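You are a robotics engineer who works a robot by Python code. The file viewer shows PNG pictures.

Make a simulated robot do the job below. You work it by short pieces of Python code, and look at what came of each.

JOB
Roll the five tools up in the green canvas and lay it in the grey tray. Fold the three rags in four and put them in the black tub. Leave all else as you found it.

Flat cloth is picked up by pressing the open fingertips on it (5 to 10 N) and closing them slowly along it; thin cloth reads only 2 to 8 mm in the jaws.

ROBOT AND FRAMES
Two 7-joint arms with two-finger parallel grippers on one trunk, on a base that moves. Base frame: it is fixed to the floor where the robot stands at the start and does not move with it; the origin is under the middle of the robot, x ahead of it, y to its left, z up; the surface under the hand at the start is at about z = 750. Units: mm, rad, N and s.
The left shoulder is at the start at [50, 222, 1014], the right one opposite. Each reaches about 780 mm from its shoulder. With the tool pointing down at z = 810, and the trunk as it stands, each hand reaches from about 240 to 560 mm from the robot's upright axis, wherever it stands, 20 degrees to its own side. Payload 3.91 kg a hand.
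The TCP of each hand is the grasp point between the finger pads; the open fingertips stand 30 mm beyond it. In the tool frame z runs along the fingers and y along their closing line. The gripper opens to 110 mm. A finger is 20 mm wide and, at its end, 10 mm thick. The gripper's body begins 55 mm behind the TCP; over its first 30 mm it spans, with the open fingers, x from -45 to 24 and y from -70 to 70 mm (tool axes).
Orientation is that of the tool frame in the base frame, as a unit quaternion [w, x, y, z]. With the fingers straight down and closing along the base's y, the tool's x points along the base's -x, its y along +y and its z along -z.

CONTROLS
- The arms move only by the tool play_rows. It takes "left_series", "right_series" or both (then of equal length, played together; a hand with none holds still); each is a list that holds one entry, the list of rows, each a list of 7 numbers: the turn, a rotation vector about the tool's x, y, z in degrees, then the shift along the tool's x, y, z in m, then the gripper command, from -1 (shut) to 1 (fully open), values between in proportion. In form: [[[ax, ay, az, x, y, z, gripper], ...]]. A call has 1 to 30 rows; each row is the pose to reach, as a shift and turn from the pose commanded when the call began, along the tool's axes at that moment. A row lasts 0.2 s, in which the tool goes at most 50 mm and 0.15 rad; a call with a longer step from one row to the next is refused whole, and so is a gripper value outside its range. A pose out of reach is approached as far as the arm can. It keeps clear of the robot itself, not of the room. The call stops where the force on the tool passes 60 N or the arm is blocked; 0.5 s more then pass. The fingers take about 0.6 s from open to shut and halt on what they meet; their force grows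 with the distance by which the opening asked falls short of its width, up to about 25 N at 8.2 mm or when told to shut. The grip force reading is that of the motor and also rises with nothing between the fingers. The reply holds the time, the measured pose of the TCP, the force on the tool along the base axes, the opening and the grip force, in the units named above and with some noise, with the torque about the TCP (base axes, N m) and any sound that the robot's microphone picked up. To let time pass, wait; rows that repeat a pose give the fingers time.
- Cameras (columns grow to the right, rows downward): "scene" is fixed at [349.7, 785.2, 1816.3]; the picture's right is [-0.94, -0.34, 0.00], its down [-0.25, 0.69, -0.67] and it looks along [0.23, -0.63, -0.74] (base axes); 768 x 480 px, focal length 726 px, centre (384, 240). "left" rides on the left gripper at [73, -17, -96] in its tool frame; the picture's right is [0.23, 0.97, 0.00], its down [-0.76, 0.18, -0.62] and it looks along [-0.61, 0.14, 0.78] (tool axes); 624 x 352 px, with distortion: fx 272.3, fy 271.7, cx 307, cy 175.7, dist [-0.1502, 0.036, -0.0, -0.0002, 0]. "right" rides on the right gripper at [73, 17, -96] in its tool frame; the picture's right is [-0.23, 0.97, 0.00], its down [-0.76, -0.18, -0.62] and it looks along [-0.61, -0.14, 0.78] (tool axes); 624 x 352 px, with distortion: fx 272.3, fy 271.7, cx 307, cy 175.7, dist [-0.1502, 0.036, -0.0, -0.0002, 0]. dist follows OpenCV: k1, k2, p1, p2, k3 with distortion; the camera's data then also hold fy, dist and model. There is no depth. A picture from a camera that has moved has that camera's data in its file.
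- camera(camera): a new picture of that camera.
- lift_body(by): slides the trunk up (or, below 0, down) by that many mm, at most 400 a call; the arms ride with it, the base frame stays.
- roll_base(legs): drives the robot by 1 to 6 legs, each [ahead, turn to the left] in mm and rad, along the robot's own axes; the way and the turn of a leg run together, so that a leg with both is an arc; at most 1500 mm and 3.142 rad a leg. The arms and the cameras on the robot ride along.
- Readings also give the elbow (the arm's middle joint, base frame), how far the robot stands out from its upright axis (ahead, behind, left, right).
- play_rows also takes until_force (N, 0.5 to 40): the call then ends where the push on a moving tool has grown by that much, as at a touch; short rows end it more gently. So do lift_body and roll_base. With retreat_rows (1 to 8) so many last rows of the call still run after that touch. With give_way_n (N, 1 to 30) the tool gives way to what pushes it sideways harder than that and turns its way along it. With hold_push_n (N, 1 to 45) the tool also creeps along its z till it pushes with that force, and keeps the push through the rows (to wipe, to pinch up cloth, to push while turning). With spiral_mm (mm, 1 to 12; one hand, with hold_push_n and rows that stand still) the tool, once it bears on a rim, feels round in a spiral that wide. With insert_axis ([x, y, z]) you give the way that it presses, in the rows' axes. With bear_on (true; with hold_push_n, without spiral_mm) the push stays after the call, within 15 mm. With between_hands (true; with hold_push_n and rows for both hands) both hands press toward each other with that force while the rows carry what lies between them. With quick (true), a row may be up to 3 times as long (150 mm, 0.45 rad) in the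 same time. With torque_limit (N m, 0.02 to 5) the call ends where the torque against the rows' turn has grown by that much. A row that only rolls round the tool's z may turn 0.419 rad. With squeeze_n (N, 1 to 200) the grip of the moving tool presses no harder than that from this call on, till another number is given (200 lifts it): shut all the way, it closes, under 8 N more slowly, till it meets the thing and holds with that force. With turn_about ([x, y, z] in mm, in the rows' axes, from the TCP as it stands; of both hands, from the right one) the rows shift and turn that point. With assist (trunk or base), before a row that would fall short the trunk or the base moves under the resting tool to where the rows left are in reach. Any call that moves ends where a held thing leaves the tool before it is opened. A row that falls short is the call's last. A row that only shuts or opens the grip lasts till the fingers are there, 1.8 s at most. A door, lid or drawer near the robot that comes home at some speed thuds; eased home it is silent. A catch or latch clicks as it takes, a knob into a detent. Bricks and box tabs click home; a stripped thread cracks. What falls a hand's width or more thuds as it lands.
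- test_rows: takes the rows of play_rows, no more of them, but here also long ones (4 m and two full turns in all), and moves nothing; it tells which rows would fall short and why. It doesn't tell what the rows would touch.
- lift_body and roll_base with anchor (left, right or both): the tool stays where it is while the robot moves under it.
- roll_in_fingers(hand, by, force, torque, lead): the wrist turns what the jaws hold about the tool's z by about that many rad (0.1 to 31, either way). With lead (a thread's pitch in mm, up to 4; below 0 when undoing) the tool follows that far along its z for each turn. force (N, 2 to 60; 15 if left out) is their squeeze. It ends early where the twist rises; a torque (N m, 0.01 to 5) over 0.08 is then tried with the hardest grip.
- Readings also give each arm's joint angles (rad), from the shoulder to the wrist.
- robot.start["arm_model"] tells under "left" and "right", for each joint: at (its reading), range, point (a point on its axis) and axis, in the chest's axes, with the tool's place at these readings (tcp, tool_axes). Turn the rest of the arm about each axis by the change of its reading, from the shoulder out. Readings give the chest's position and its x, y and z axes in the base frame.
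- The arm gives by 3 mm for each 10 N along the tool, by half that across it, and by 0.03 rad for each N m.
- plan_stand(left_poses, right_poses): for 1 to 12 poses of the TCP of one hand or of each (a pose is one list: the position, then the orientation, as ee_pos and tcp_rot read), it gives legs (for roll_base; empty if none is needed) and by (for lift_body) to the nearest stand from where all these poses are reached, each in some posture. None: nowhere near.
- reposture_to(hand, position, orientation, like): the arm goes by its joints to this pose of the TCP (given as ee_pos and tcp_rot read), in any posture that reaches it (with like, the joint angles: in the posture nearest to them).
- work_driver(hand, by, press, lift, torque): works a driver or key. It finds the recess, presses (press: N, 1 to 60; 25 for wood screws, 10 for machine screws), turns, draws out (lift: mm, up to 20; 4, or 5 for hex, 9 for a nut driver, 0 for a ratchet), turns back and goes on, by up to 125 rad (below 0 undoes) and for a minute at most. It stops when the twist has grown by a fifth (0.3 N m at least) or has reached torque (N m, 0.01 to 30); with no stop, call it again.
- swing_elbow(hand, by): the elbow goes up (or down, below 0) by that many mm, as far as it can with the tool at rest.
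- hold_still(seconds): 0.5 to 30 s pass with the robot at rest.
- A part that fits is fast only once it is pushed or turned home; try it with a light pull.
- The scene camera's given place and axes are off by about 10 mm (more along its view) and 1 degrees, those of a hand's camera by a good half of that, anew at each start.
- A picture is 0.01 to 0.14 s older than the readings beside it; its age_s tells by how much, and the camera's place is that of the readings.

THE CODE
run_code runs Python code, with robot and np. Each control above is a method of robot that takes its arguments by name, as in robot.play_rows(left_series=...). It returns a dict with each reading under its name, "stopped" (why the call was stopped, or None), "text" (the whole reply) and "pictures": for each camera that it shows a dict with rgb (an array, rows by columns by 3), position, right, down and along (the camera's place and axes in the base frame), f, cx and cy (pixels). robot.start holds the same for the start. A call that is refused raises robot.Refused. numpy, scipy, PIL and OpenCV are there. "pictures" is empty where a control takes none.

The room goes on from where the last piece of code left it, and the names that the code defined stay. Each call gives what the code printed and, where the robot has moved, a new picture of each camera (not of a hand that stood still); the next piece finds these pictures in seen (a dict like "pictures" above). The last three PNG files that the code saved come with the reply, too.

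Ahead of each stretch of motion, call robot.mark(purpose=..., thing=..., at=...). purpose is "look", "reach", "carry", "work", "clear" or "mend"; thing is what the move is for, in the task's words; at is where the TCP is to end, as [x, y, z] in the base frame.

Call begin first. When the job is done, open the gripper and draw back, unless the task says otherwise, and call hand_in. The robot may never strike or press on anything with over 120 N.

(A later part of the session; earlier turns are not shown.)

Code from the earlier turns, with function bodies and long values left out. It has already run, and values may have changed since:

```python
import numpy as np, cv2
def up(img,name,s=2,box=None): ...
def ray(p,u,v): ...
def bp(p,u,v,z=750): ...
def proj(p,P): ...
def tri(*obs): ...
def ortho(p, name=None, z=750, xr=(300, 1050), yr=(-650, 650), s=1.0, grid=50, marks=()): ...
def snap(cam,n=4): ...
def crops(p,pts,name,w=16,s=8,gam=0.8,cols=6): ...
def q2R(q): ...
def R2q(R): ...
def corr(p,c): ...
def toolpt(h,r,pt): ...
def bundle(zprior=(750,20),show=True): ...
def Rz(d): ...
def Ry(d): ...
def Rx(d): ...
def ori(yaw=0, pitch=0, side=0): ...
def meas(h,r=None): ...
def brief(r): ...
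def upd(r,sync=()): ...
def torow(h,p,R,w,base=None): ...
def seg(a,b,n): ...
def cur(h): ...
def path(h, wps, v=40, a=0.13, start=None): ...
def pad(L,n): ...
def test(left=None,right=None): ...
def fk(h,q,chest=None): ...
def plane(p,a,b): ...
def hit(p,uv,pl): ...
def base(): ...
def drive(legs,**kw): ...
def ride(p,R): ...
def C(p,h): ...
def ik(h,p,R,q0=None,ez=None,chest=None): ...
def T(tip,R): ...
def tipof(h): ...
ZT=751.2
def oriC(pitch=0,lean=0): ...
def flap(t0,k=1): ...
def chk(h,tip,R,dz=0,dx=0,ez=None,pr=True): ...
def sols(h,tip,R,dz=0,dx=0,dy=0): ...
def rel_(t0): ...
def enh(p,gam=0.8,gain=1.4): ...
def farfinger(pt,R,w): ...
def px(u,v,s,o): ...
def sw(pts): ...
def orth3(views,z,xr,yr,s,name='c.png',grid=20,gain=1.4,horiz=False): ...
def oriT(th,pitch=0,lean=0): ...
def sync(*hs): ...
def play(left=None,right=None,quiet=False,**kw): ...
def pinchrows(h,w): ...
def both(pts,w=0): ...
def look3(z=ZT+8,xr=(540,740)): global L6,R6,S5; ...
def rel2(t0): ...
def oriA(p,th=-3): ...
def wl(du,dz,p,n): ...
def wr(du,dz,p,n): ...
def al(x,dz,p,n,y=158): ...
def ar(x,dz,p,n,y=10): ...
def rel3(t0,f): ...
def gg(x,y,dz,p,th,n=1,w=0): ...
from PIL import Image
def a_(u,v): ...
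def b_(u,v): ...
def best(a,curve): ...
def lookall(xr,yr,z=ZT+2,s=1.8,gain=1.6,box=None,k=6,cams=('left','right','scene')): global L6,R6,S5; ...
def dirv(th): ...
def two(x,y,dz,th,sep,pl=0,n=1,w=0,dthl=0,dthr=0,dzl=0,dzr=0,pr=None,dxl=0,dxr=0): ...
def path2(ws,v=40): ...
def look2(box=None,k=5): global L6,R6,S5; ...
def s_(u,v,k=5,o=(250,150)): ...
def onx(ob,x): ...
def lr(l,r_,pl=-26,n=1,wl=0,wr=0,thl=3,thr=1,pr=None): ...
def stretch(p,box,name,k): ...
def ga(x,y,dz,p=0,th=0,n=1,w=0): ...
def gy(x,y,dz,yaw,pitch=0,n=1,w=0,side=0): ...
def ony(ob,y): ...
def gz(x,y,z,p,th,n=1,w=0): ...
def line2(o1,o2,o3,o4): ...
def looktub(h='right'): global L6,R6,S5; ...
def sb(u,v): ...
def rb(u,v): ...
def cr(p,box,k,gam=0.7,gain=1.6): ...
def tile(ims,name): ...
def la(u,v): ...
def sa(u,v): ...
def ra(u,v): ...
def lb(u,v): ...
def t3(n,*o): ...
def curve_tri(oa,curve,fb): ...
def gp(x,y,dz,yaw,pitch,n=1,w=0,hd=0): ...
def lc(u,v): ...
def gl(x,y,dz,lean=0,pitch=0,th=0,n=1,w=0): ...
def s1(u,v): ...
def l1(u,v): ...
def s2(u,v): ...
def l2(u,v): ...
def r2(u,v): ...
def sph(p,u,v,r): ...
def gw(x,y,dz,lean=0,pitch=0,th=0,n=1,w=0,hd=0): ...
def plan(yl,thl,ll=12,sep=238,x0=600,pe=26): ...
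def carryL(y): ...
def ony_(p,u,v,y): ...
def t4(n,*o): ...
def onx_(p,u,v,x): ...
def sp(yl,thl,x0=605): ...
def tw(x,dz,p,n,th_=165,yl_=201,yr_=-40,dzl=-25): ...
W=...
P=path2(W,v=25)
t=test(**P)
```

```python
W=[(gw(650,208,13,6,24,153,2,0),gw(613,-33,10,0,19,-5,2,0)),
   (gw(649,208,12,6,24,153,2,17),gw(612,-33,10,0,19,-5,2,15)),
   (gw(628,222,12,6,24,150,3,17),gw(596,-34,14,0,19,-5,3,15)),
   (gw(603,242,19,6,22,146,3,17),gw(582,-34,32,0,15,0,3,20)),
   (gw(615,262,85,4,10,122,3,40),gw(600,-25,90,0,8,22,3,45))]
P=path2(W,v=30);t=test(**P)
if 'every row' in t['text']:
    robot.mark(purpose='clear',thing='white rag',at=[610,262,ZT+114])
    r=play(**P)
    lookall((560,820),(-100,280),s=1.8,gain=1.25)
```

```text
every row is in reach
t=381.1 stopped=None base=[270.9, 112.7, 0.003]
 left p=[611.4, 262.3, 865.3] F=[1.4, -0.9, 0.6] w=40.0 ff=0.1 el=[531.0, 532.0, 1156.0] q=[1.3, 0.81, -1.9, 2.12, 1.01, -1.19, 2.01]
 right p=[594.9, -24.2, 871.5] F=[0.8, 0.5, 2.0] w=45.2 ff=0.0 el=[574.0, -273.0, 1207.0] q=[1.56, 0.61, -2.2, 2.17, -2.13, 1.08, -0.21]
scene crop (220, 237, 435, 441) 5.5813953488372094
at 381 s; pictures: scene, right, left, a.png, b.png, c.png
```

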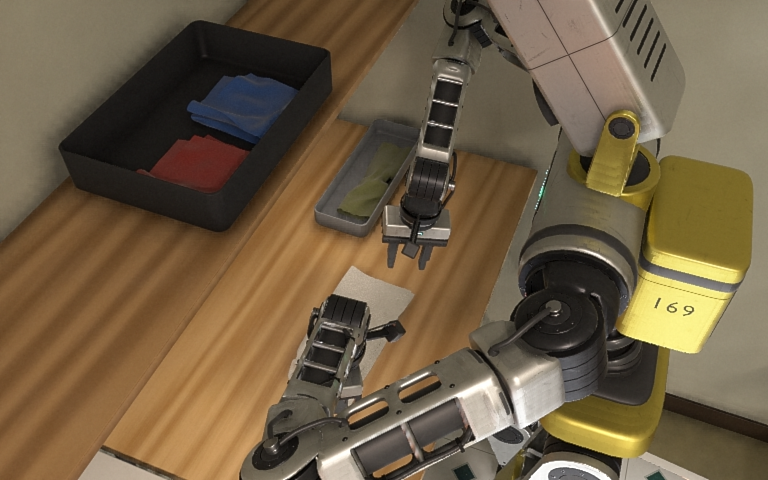

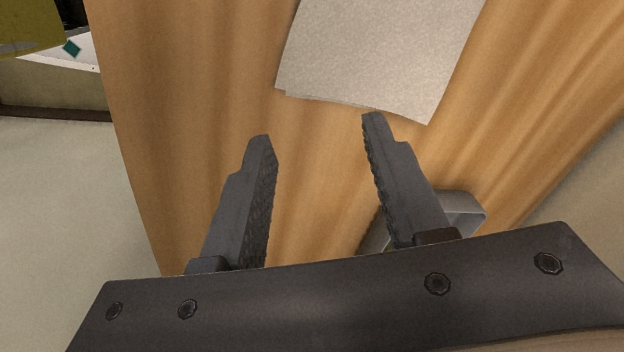

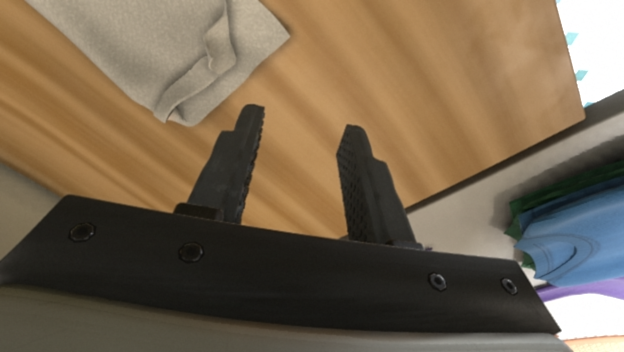

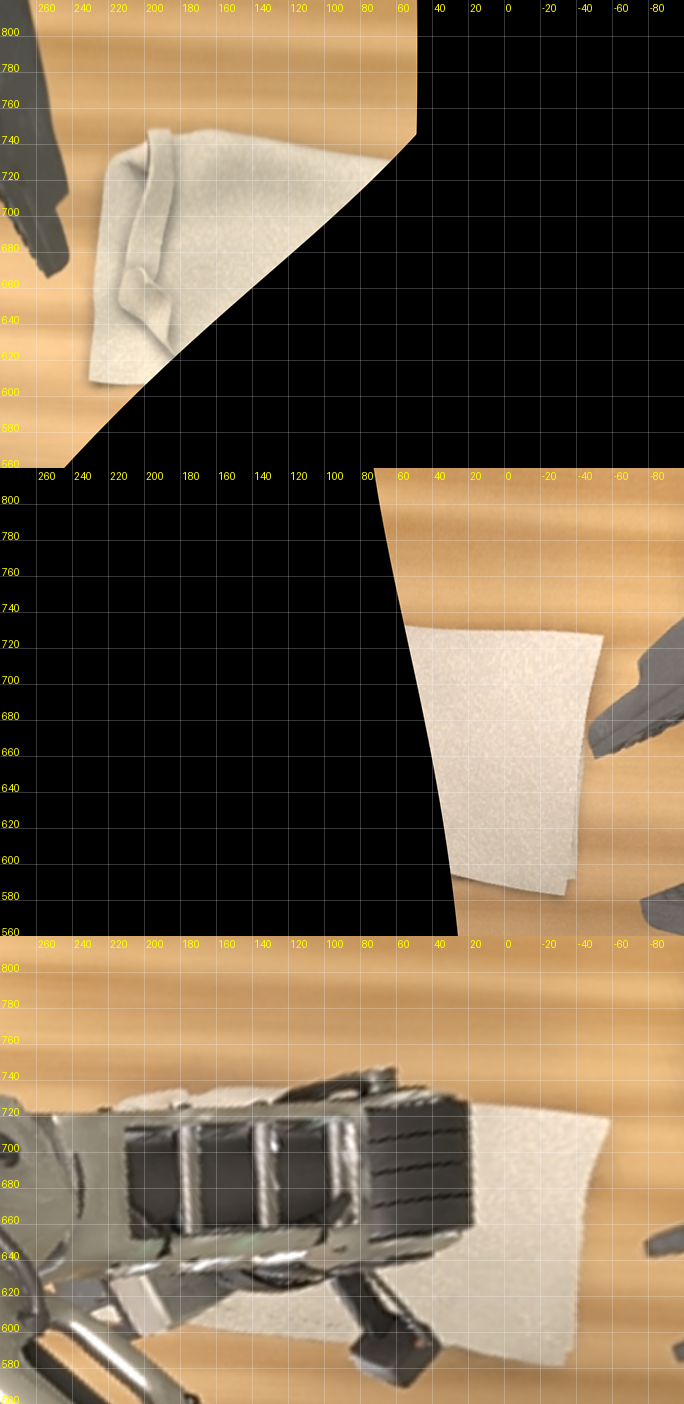

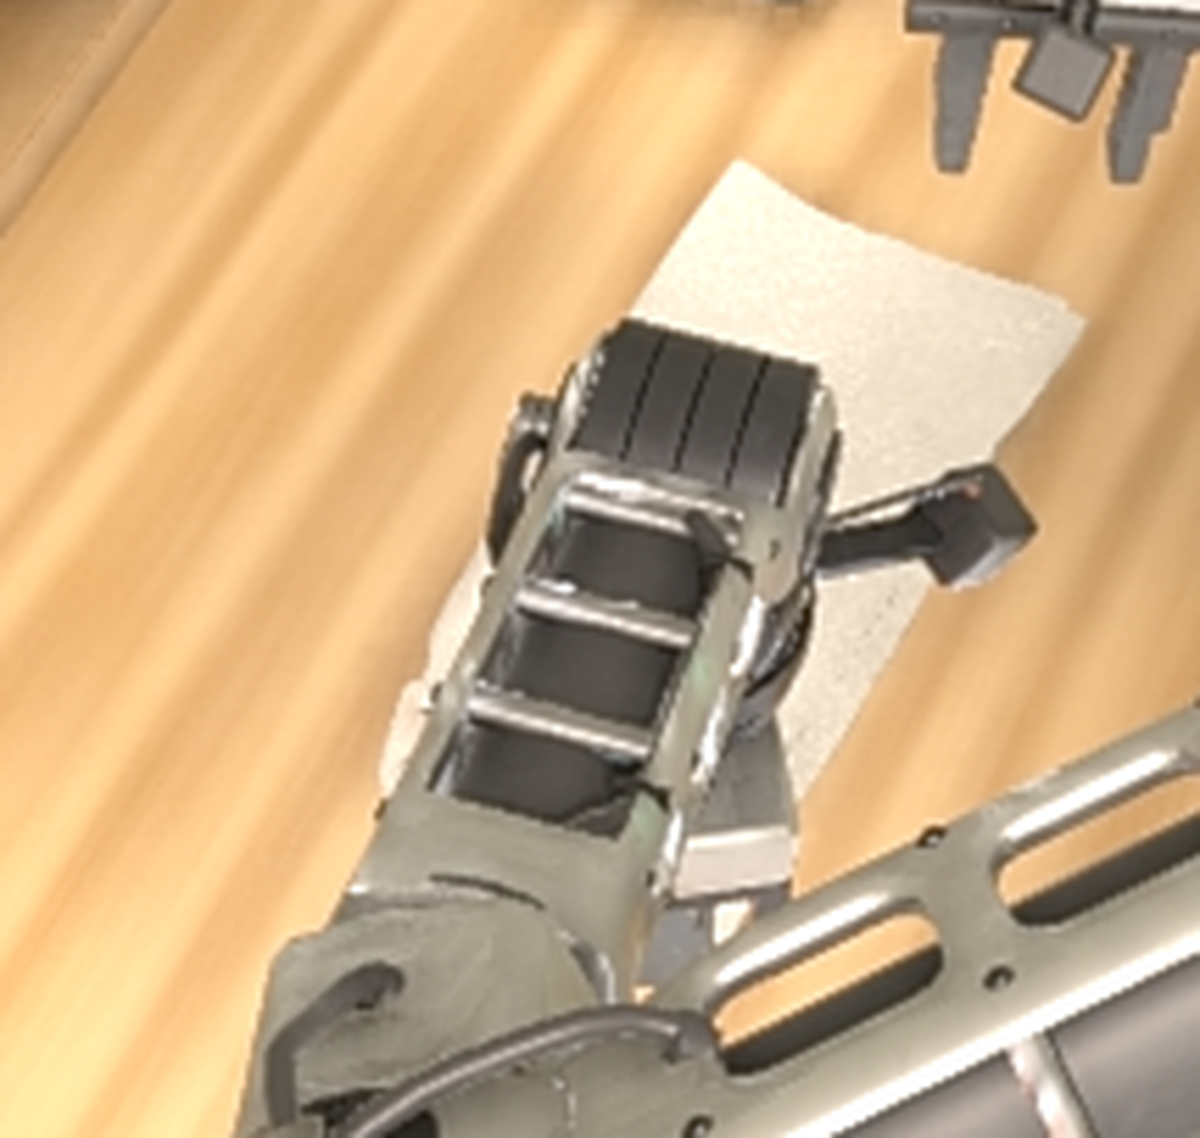

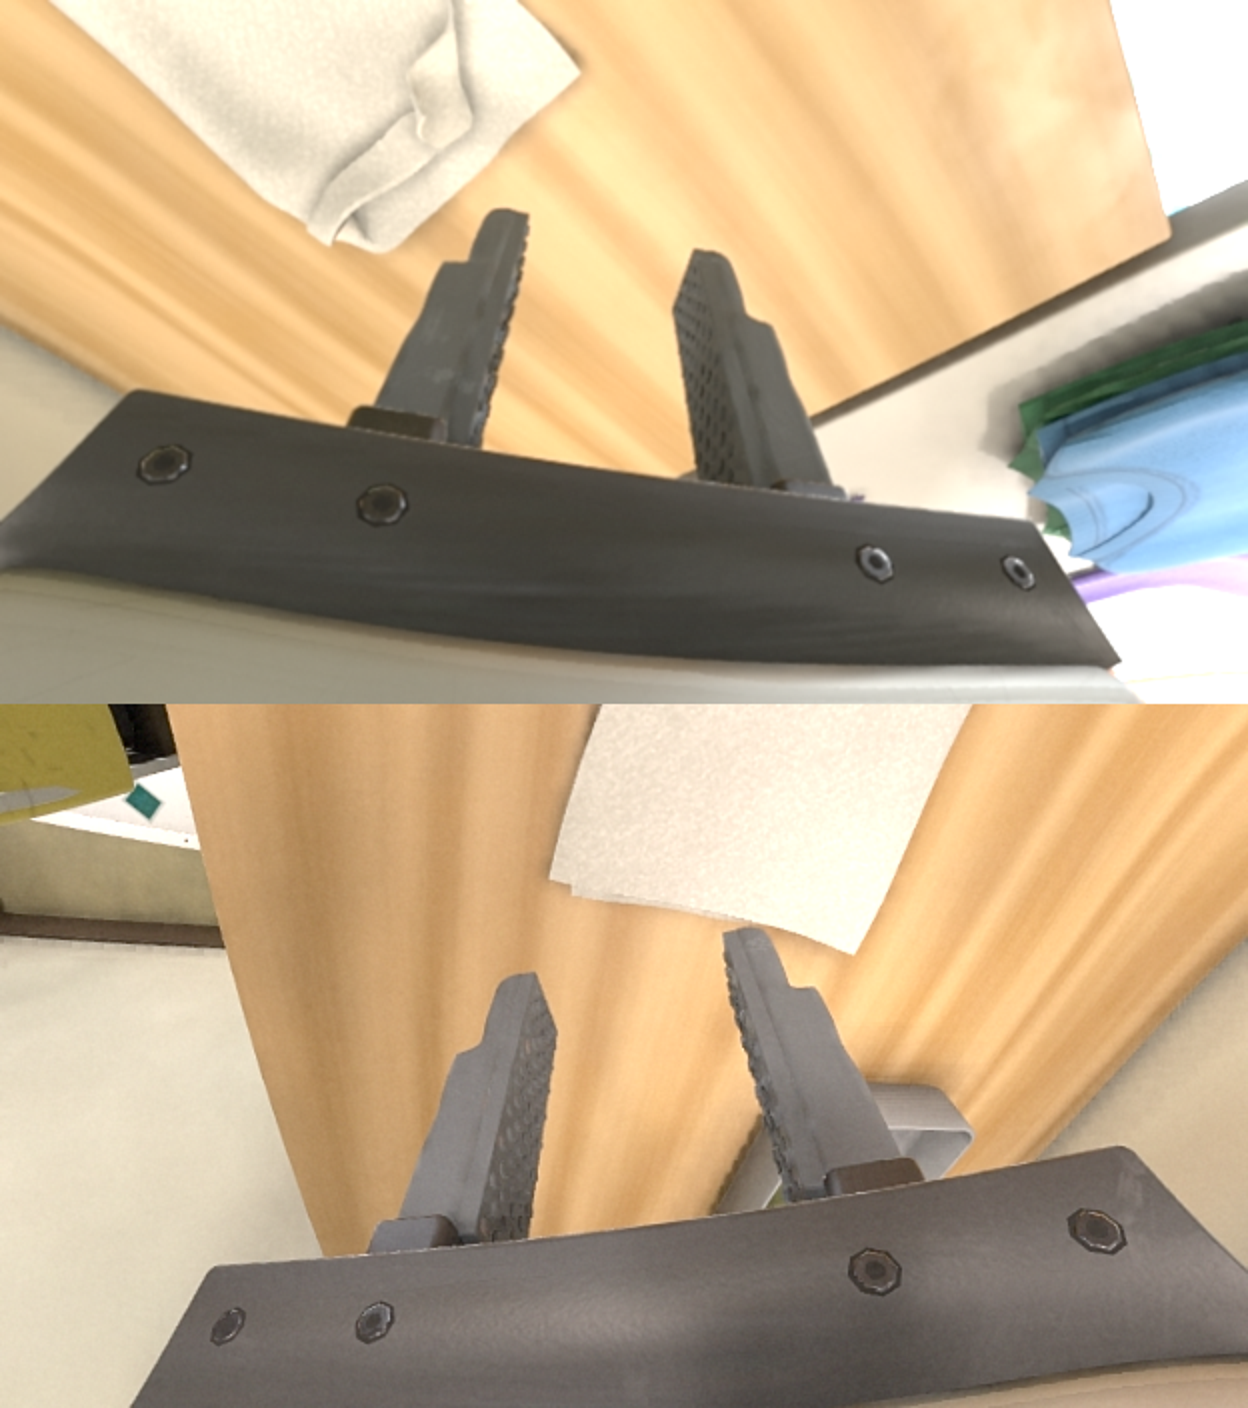

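```python
L6=snap('left',10);Lc=C(L6,'left')
im=L6['rgb'][0:135,130:300].mean(2);lo,hi=np.percentile(im,[3,99.5]);im=np.clip((im-lo)/(hi-lo),0,1)**1.3*255
Image.fromarray(im.astype(np.uint8)).resize((170*7,135*7),Image.LANCZOS).save('b.png')
orth3([Lc],ZT+8,(595,760),(150,250),7,name='a.png',gain=1.15)
print(np.array(Lc['position'])-[0,0,ZT])
```

```text
[552.19425648 218.15234149 200.80076389]
at 381 s; pictures: b.png, a.png
```

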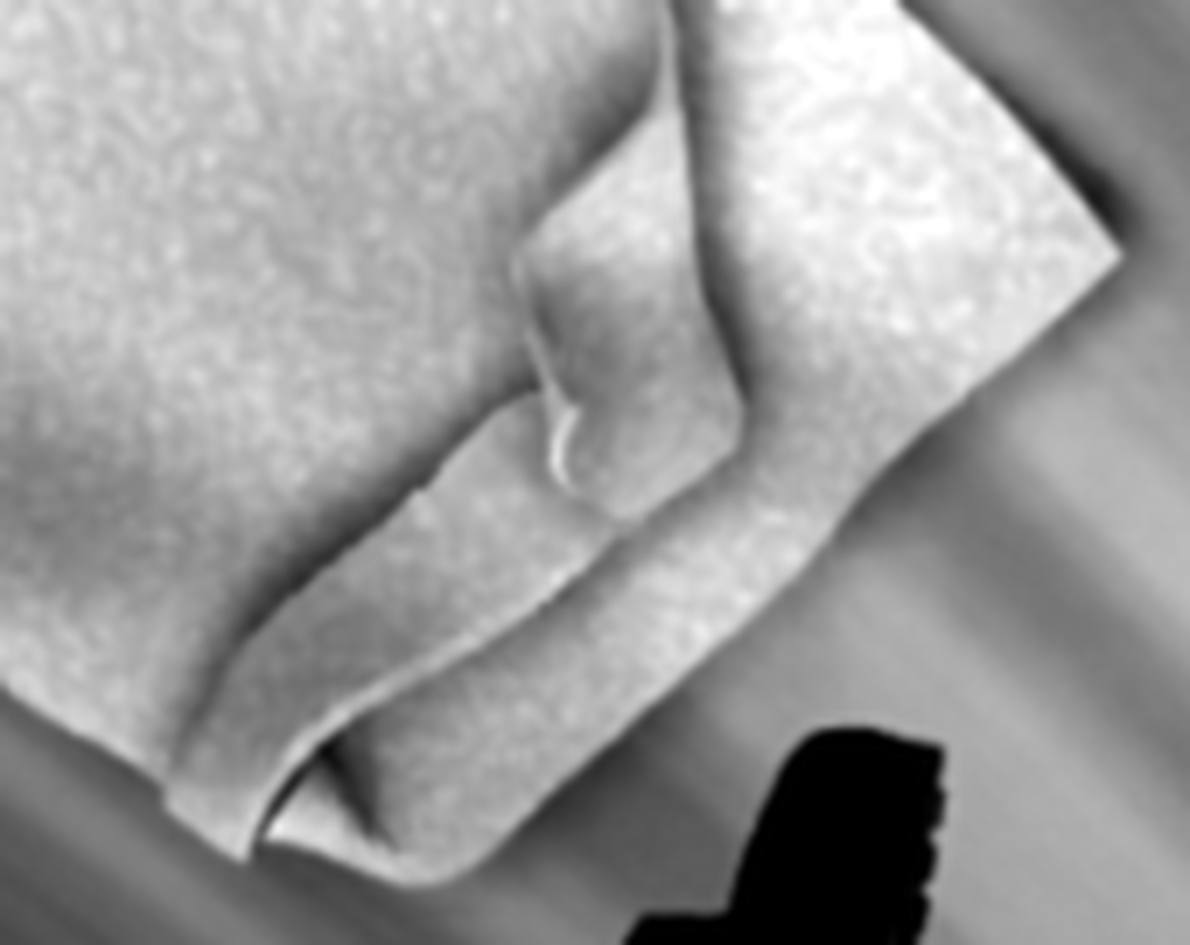

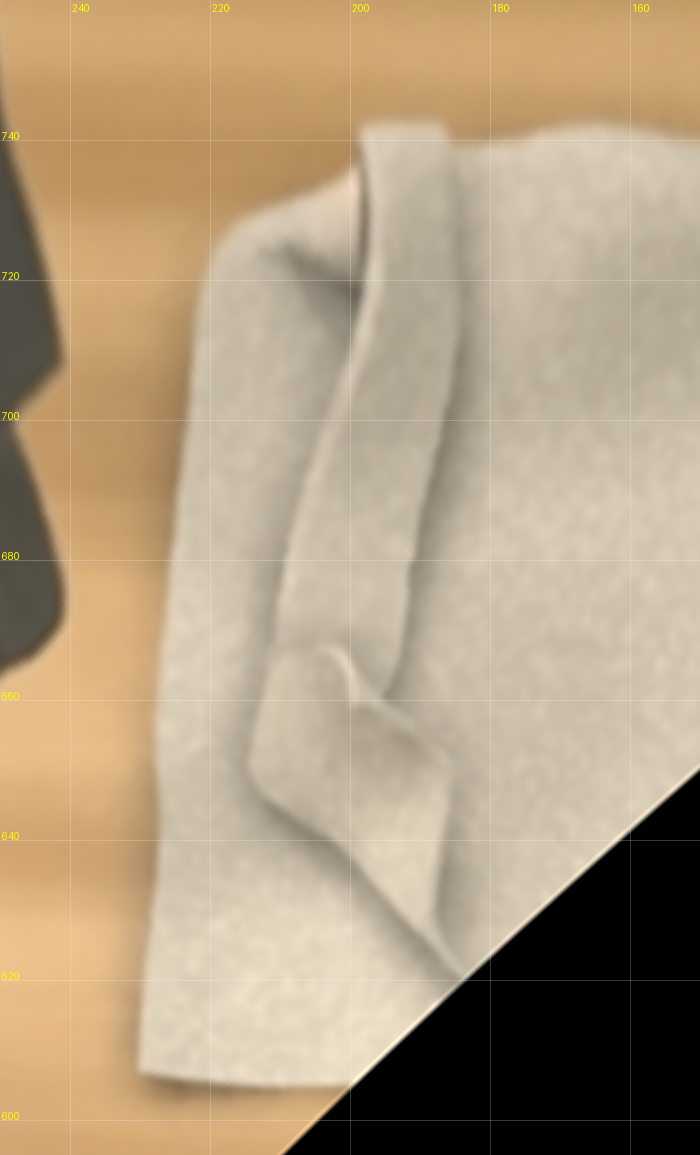

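```python
W=[(gw(660,205,50,0,0,131,3,0),gw(650,25,45,24,0,5,3,0)),(gw(677,176,22,0,0,133,3,0),gw(662,45,11,30,0,0,3,0))]
P=path2(W,v=30);t=test(**P)
if 'every row' in t['text']:
    robot.mark(purpose='mend',thing='white rag',at=[677,176,ZT+52])
    r=play(**P)
    c_=cur('right');r=play(right=[c_]*3,hold_push_n=4,bear_on=True)
    L6o=L6;Lco=Lc
    L6=snap('left',8);Lc=C(L6,'left')
    im=L6['rgb'][0:200,230:520].mean(2);lo,hi=np.percentile(im,[30,99.5]);im=np.clip((im-lo)/(hi-lo),0,1)**1.3*255
    Image.fromarray(im.astype(np.uint8)).resize((290*4,200*4),Image.LANCZOS).save('b.png')
    orth3([Lc],ZT+8,(595,760),(130,250),6,name='a.png',gain=1.3);print(tipof('right')-[0,0,ZT])
```

```text
every row is in reach
resync left [-0.3 -0.2 -1.7]
t=383.2 stopped=None base=[270.9, 112.7, 0.003]
 left p=[676.7, 175.8, 801.5] F=[0.1, 1.7, -1.1] w=0.0 ff=18.7 el=[582.0, 420.0, 1109.0] q=[1.18, 0.37, -1.82, 1.52, 1.2, -1.18, 2.02]
 right p=[661.8, 30.8, 788.1] F=[1.8, 0.1, 1.8] w=0.0 ff=17.6 el=[555.0, -272.0, 1122.0] q=[1.2, 0.62, -2.0, 1.6, -1.55, 0.51, -0.71]
t=383.9 stopped=None base=[270.9, 112.7, 0.003]
 left p=[676.9, 175.8, 801.3] F=[1.0, 0.7, -0.8] w=0.0 ff=18.6 el=[582.0, 420.0, 1109.0] q=[1.18, 0.37, -1.82, 1.52, 1.2, -1.18, 2.02]
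 right p=[661.4, 30.8, 787.0] F=[1.7, -0.9, 2.0] w=0.0 ff=17.7 el=[555.0, -272.0, 1122.0] q=[1.2, 0.62, -2.0, 1.6, -1.55, 0.51, -0.71]
[661.40329648  45.9056223    9.8805061 ]
at 384 s; pictures: scene, right, left, b.png, a.png
```

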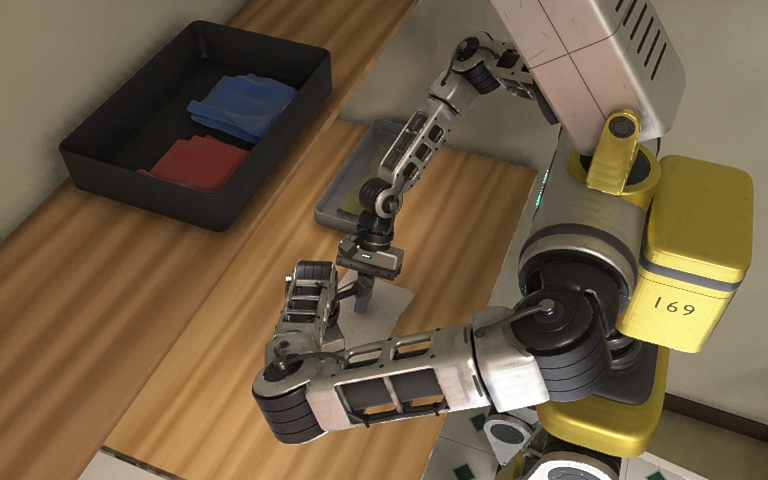

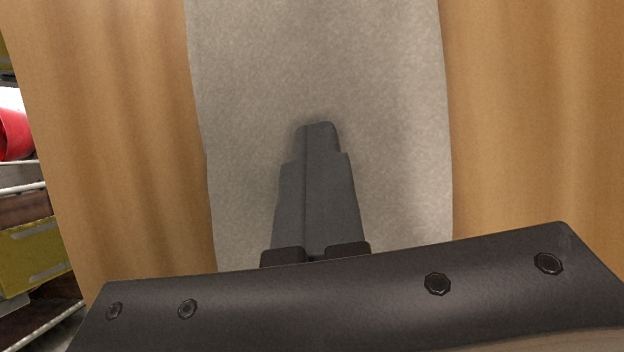

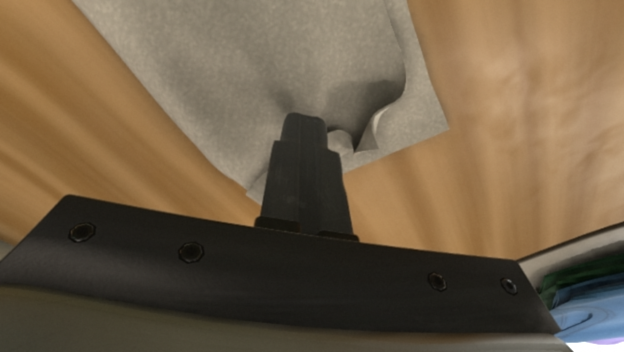

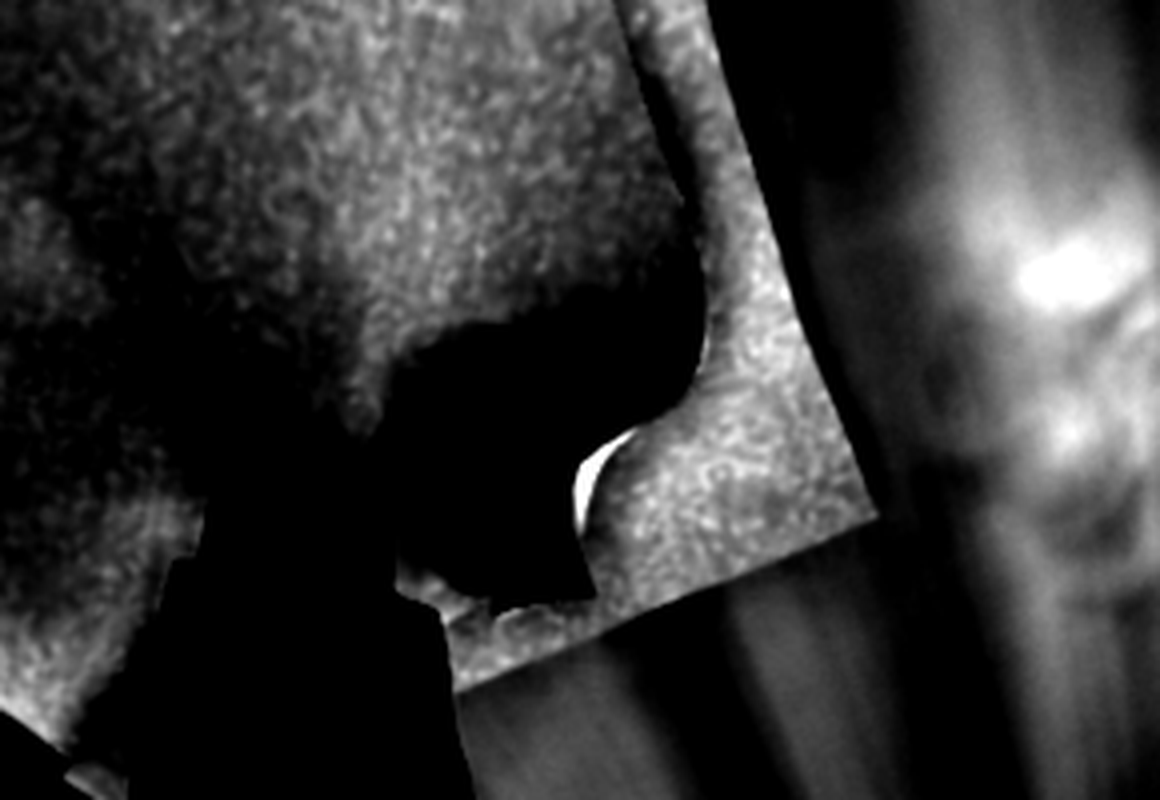

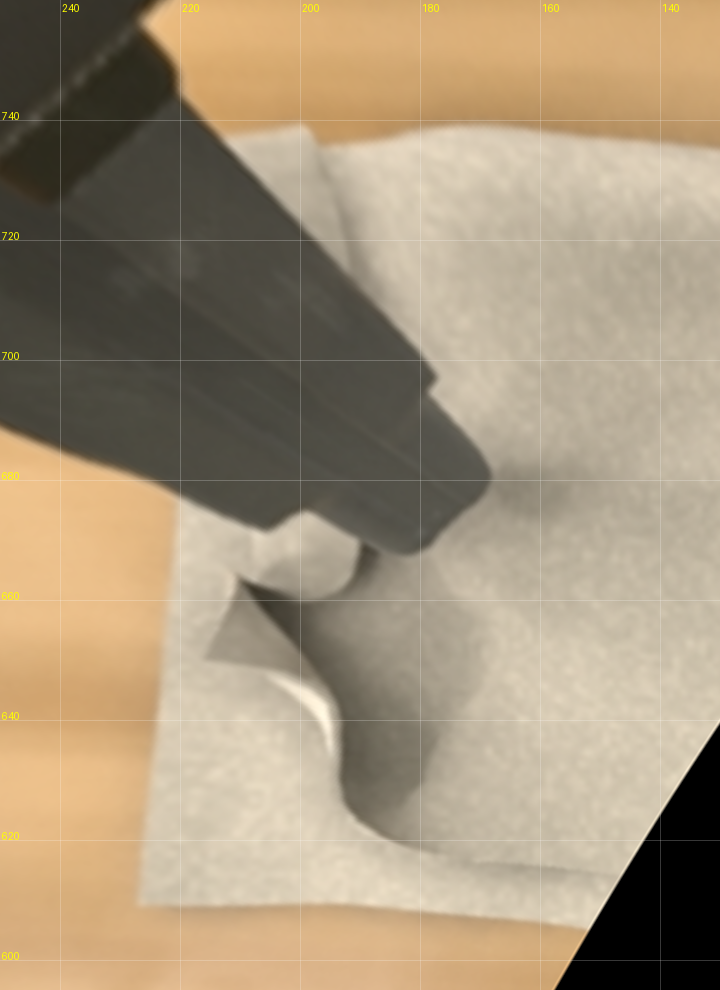

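```python
for n,(u,v) in dict(t1=(210.7,68.6),t2=(219,75),t3=(212,58),t4=(204,37),t5=(236,62)).items():
    t3(n,(Lco,u,v),(Lc,378.5,149.5))
for n,(u,v) in dict(t1=(210.7,68.6),t2=(219,75),t5=(236,62)).items():
    t3(n+'-base',(Lco,u,v),(Lc,353,153))
t3('mid',(Lco,204,37),(Lc,375,117))
tile([cr(L6,(310,60,460,180),7,0.8,1.5)],'b.png')
```

```text
t1 [650.9 203.6  29.6] [3.2 3.2]
t2 [652.7 209.3  23.5] [4.7 4.7]
t3 [648.2 201.6  28.5] [0.2 0.2]
t4 [642.7 193.   35.4] [5.8 5.8]
t5 [649.3 215.    9.3] [1.1 1.1]
t1-base [662.1 204.1  16.9] [0.3 0.3]
t2-base [664.9 210.5   9. ] [1.1 1.1]
t5-base [661.7 216.3  -6. ] [5.7 5.7]
mid [642.8 188.6  22.1] [0.7 0.7]
at 384 s; pictures: b.png
```

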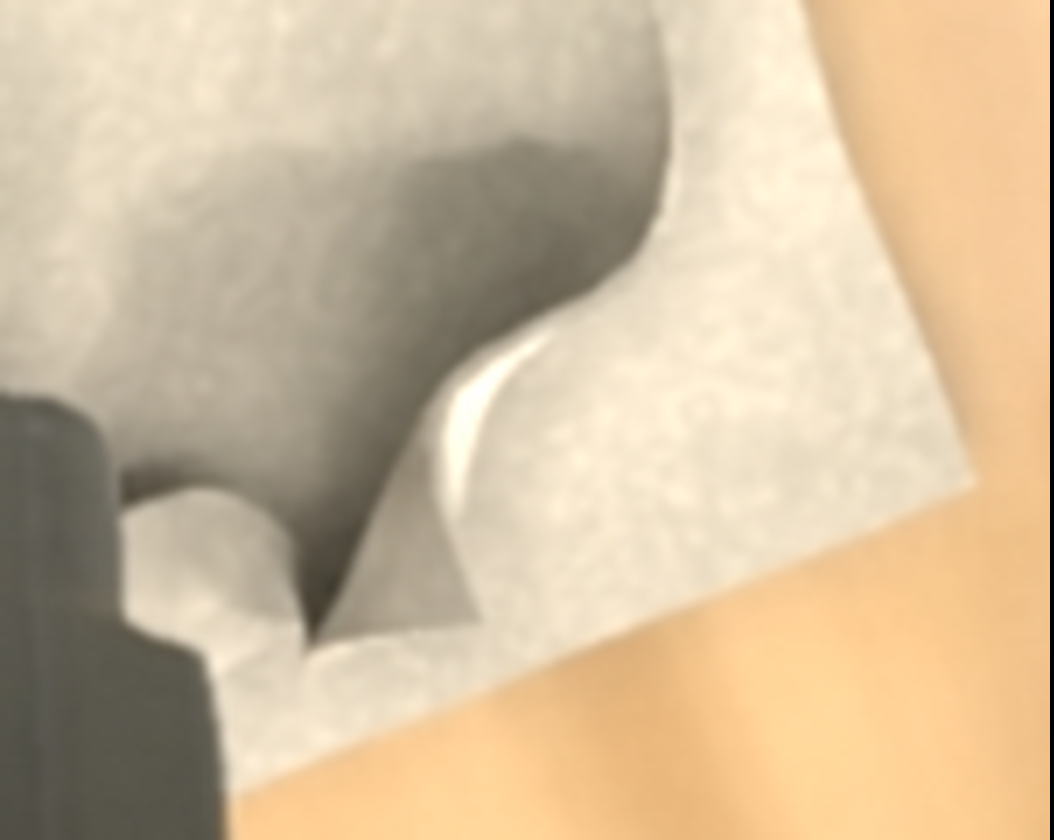

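```python
robot.mark(purpose='mend',thing='white rag',at=[648,198,ZT+47])
Pl=path('left',[gw(670,181,38,0,0,131,2,24),gw(649,198,38,0,0,130,2,26),gw(648,198,17,0,0,130,3,26)])
Pr=path('right',[gw(661.5,46,6.2,30,0,0,3,0)])
r=play(left=Pl,right=Pr)
L6=snap('left',4);Lc=C(L6,'left');tile([cr(L6,(220,50,420,200),6,0.8,1.5)],'b.png');print(tipof('right')-[0,0,ZT],tipof('left')-[0,0,ZT])
```

```text
t=385.6 stopped=None base=[270.9, 112.7, 0.003]
 left p=[647.7, 198.5, 797.8] F=[-0.2, 0.4, 0.9] w=27.0 ff=0.1 el=[572.0, 449.0, 1111.0] q=[1.18, 0.47, -1.87, 1.68, 1.13, -1.16, 2.05]
 right p=[661.5, 31.0, 783.7] F=[0.5, 0.5, 3.5] w=0.0 ff=18.1 el=[556.0, -270.0, 1120.0] q=[1.2, 0.61, -2.0, 1.59, -1.56, 0.51, -0.71]
[661.42633724  45.88305736   6.45217519] [647.81267313 198.54127748  16.60023999]
at 386 s; pictures: scene, right, left, b.png
```

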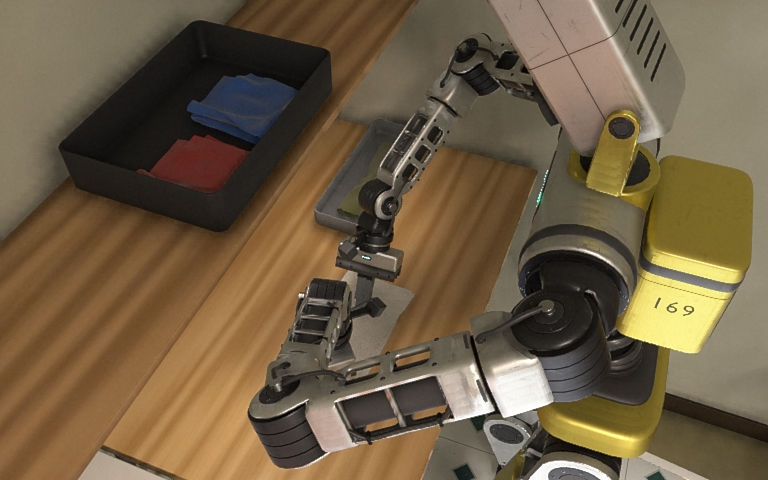

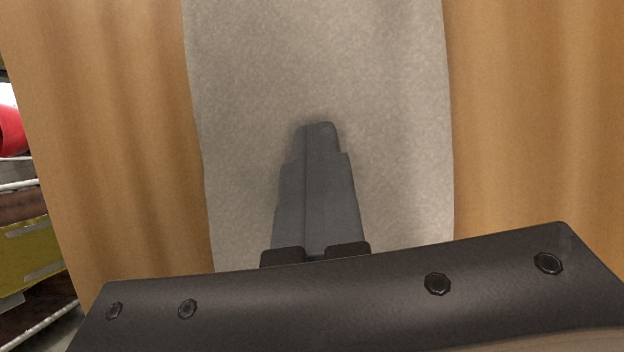

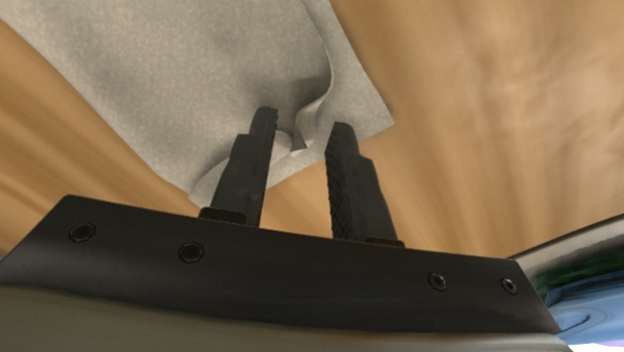

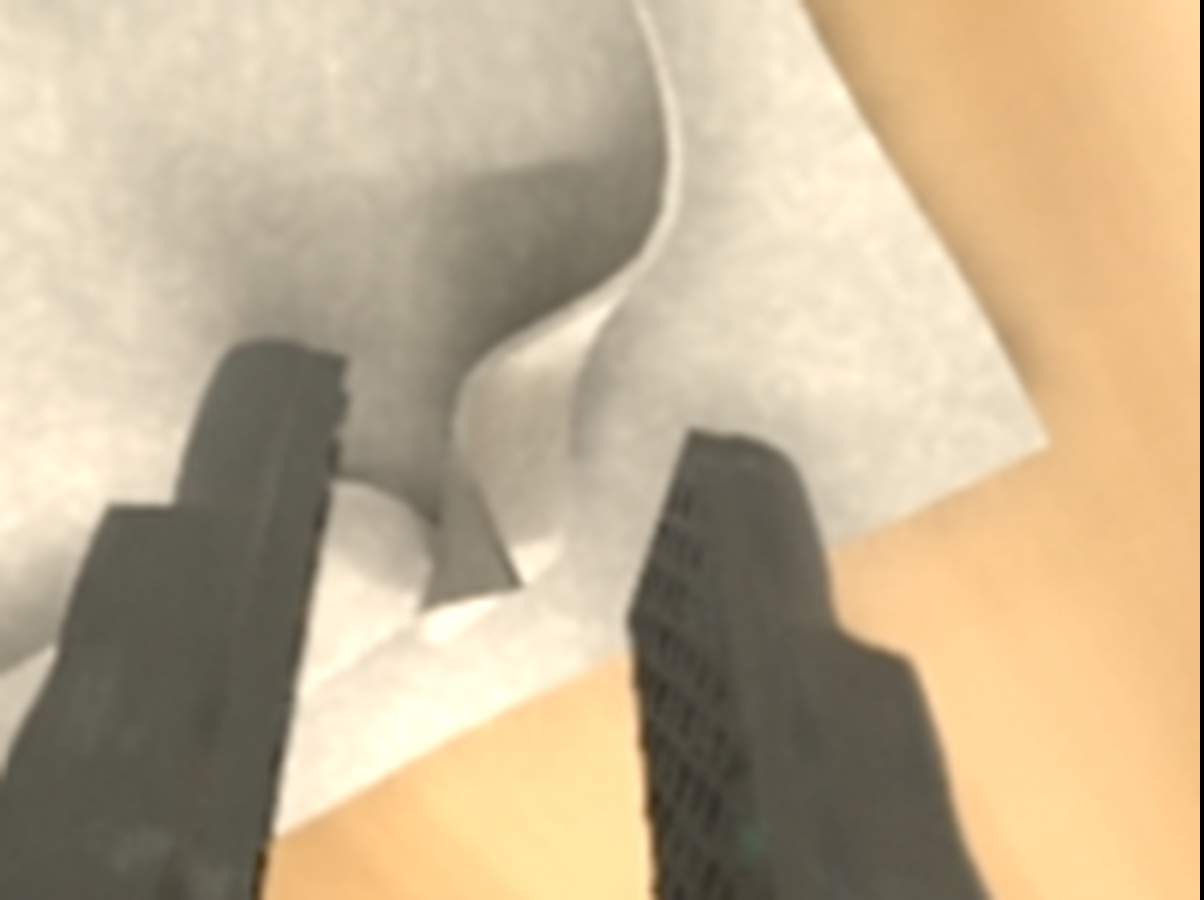

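```python
robot.mark(purpose='mend',thing='white rag',at=[604,238,ZT+38])
Pl=path('left',[gw(648,199,17,0,0,130,1,15),gw(648,199,17,0,0,130,1,0),gw(648,199,17,0,0,130,2,0)])
r=play(left=Pl,right=path('right',[gw(661.5,46,5.2,30,0,0,2,0)]))
if r['left_width']>1:
    P=path('left',[gl(635,212,24,0,-8,132,3,0),gl(620,224,16,0,-20,134,3,0),gl(614,227,10,0,-24,135,2,0)],v=20)
    t=test(left=P)
    if 'every row' in t['text']: r=play(left=P)
L6=snap('left',4);Lc=C(L6,'left');tile([cr(L6,(100,0,480,240),3.2,0.8,1.5)],'b.png');orth3([Lc],ZT+4,(580,760),(120,260),5,name='a.png',gain=1.3)
```

```text
t=386.8 stopped=None base=[270.9, 112.7, 0.003]
 left p=[648.7, 198.8, 797.9] F=[-0.7, 0.4, 0.0] w=2.0 ff=25.2 el=[572.0, 449.0, 1111.0] q=[1.18, 0.47, -1.87, 1.68, 1.13, -1.16, 2.05]
 right p=[661.4, 31.1, 783.2] F=[0.2, -0.3, 5.0] w=0.0 ff=17.6 el=[556.0, -270.0, 1120.0] q=[1.2, 0.61, -2.0, 1.59, -1.55, 0.51, -0.71]
every row is in reach
t=388.9 stopped=None base=[270.9, 112.7, 0.003]
 left p=[605.8, 235.6, 788.6] F=[1.9, 0.2, 0.4] w=2.0 ff=25.1 el=[492.0, 540.0, 1095.0] q=[0.96, 0.84, -1.85, 2.01, 0.49, -0.82, 2.37]
 right p=[661.4, 31.0, 783.1] F=[0.2, 0.5, 5.5] w=0.0 ff=17.8 el=[556.0, -270.0, 1120.0] q=[1.2, 0.61, -2.0, 1.59, -1.55, 0.51, -0.71]
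at 389 s; pictures: scene, left, b.png, a.png
```

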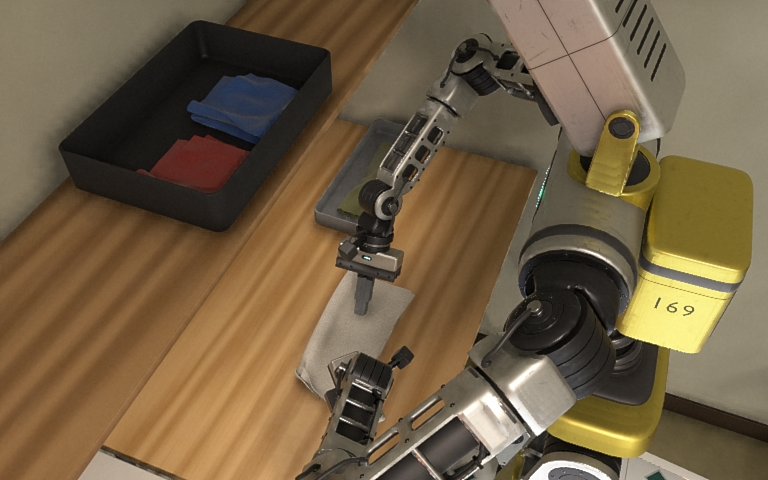

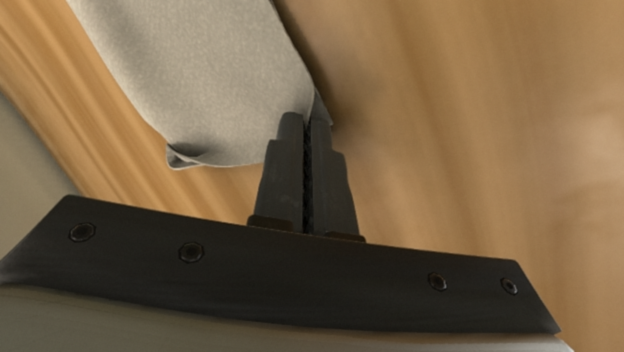

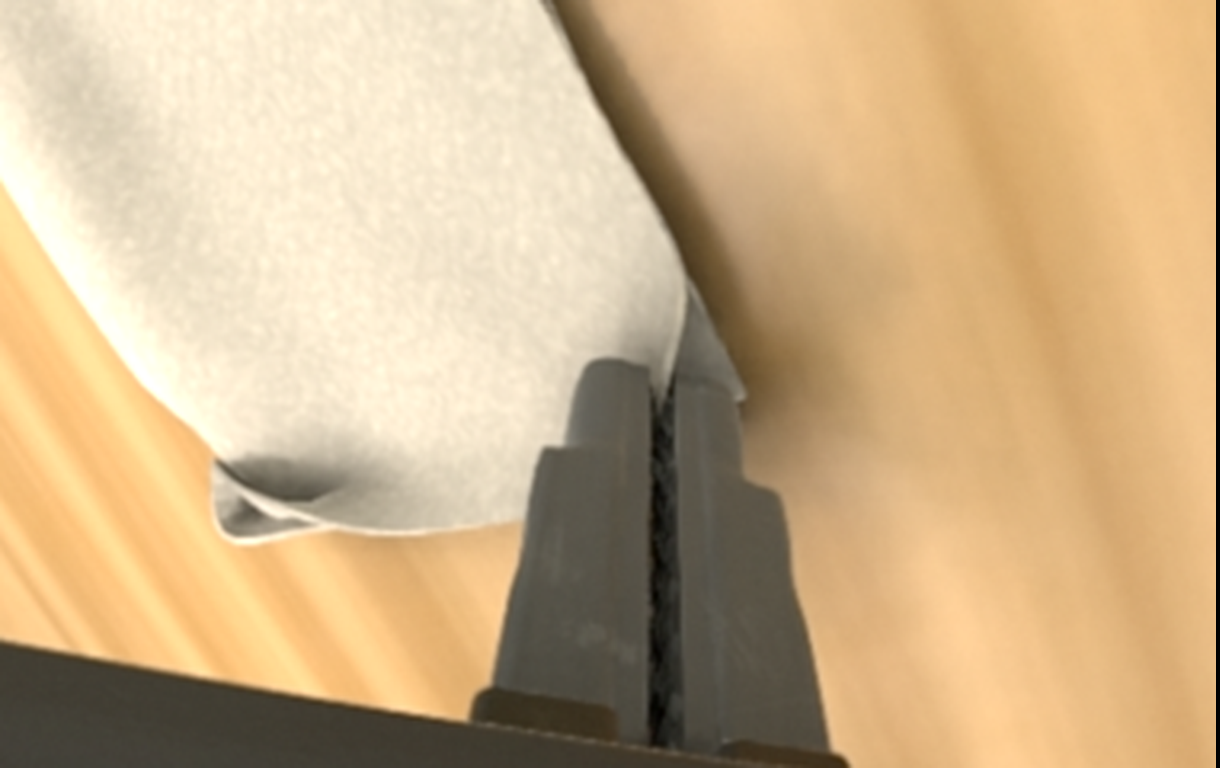

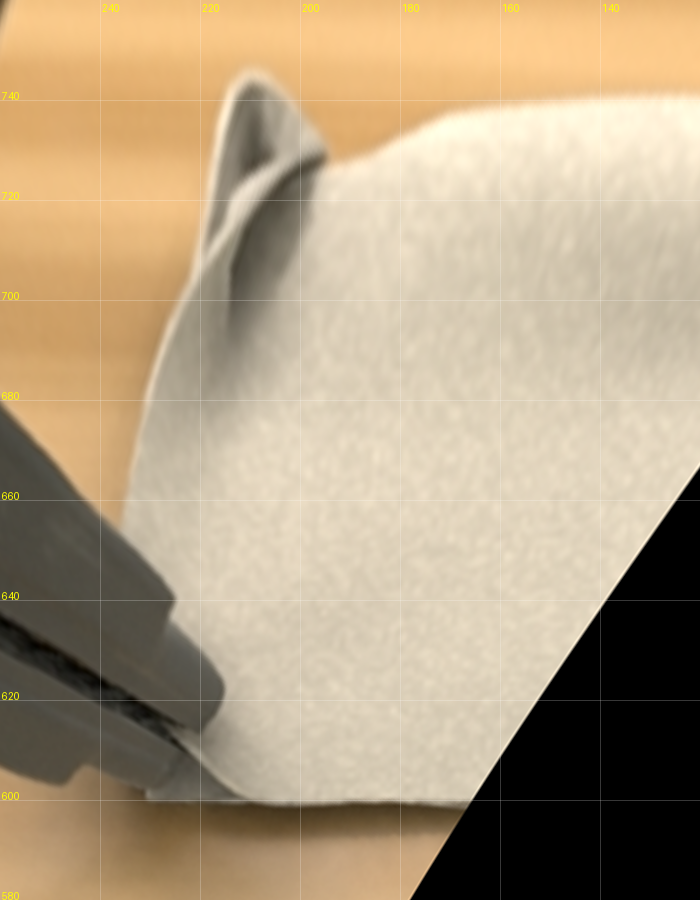

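```python
robot.mark(purpose='clear',thing='white rag',at=[590,250,ZT+50])
W=[(gl(614,227,9,0,-24,135,2,14),gw(661.5,46,5.2,30,0,0,2,0)),(gl(601,240,15,0,-26,135,2,14),gw(661.5,46,5.2,30,0,0,2,0)),(gl(598,238,42,0,-18,130,2,24),gw(655,30,32,28,0,0,2,10))]
P=path2(W,v=30);t=test(**P)
if 'every row' in t['text']:
    r=play(**P)
    robot.mark(purpose='reach',thing='white rag',at=[661,94,ZT+54])
    W=[(gw(630,175,62,0,0,108,1,55),gw(625,-75,90,15,4,0,1,30)),(gw(658,102,45,0,0,89,1,76),gw(605,-165,135,2,8,0,1,40)),(gw(661,94,24,0,0,86.5,2,76),gw(603,-175,140,0,8,0,2,40))]
    P=path2(W,v=35);t=test(**P)
    if 'every row' in t['text']:
        r=play(**P)
        lookall((560,780),(-80,270),z=ZT+4,s=2,gain=1.25,cams=('left','scene'))
```

```text
every row is in reach
t=391.0 stopped=None base=[270.9, 112.7, 0.003]
 left p=[591.9, 245.2, 821.8] F=[1.2, -1.7, -1.9] w=23.8 ff=0.3 el=[501.0, 547.0, 1123.0] q=[1.11, 0.88, -1.91, 2.12, 0.7, -0.92, 2.24]
 right p=[654.9, 16.0, 810.1] F=[1.7, -0.5, 1.4] w=9.5 ff=0.0 el=[551.0, -288.0, 1141.0] q=[1.27, 0.68, -2.02, 1.71, -1.62, 0.56, -0.62]
every row is in reach
t=393.2 stopped=None base=[270.9, 112.7, 0.003]
 left p=[661.0, 94.5, 804.9] F=[-0.6, 3.2, 0.3] w=75.8 ff=0.0 el=[602.0, 348.0, 1120.0] q=[1.25, 0.12, -1.93, 1.42, 1.28, -1.14, 1.36]
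 right p=[598.4, -175.1, 921.3] F=[-0.1, 1.6, 1.9] w=39.5 ff=0.1 el=[422.0, -396.0, 1218.0] q=[1.65, 1.29, -2.12, 2.28, -2.01, 1.14, -0.48]
scene crop (244, 248, 432, 435) 6
at 393 s; pictures: scene, right, left, a.png, b.png, c.png
```

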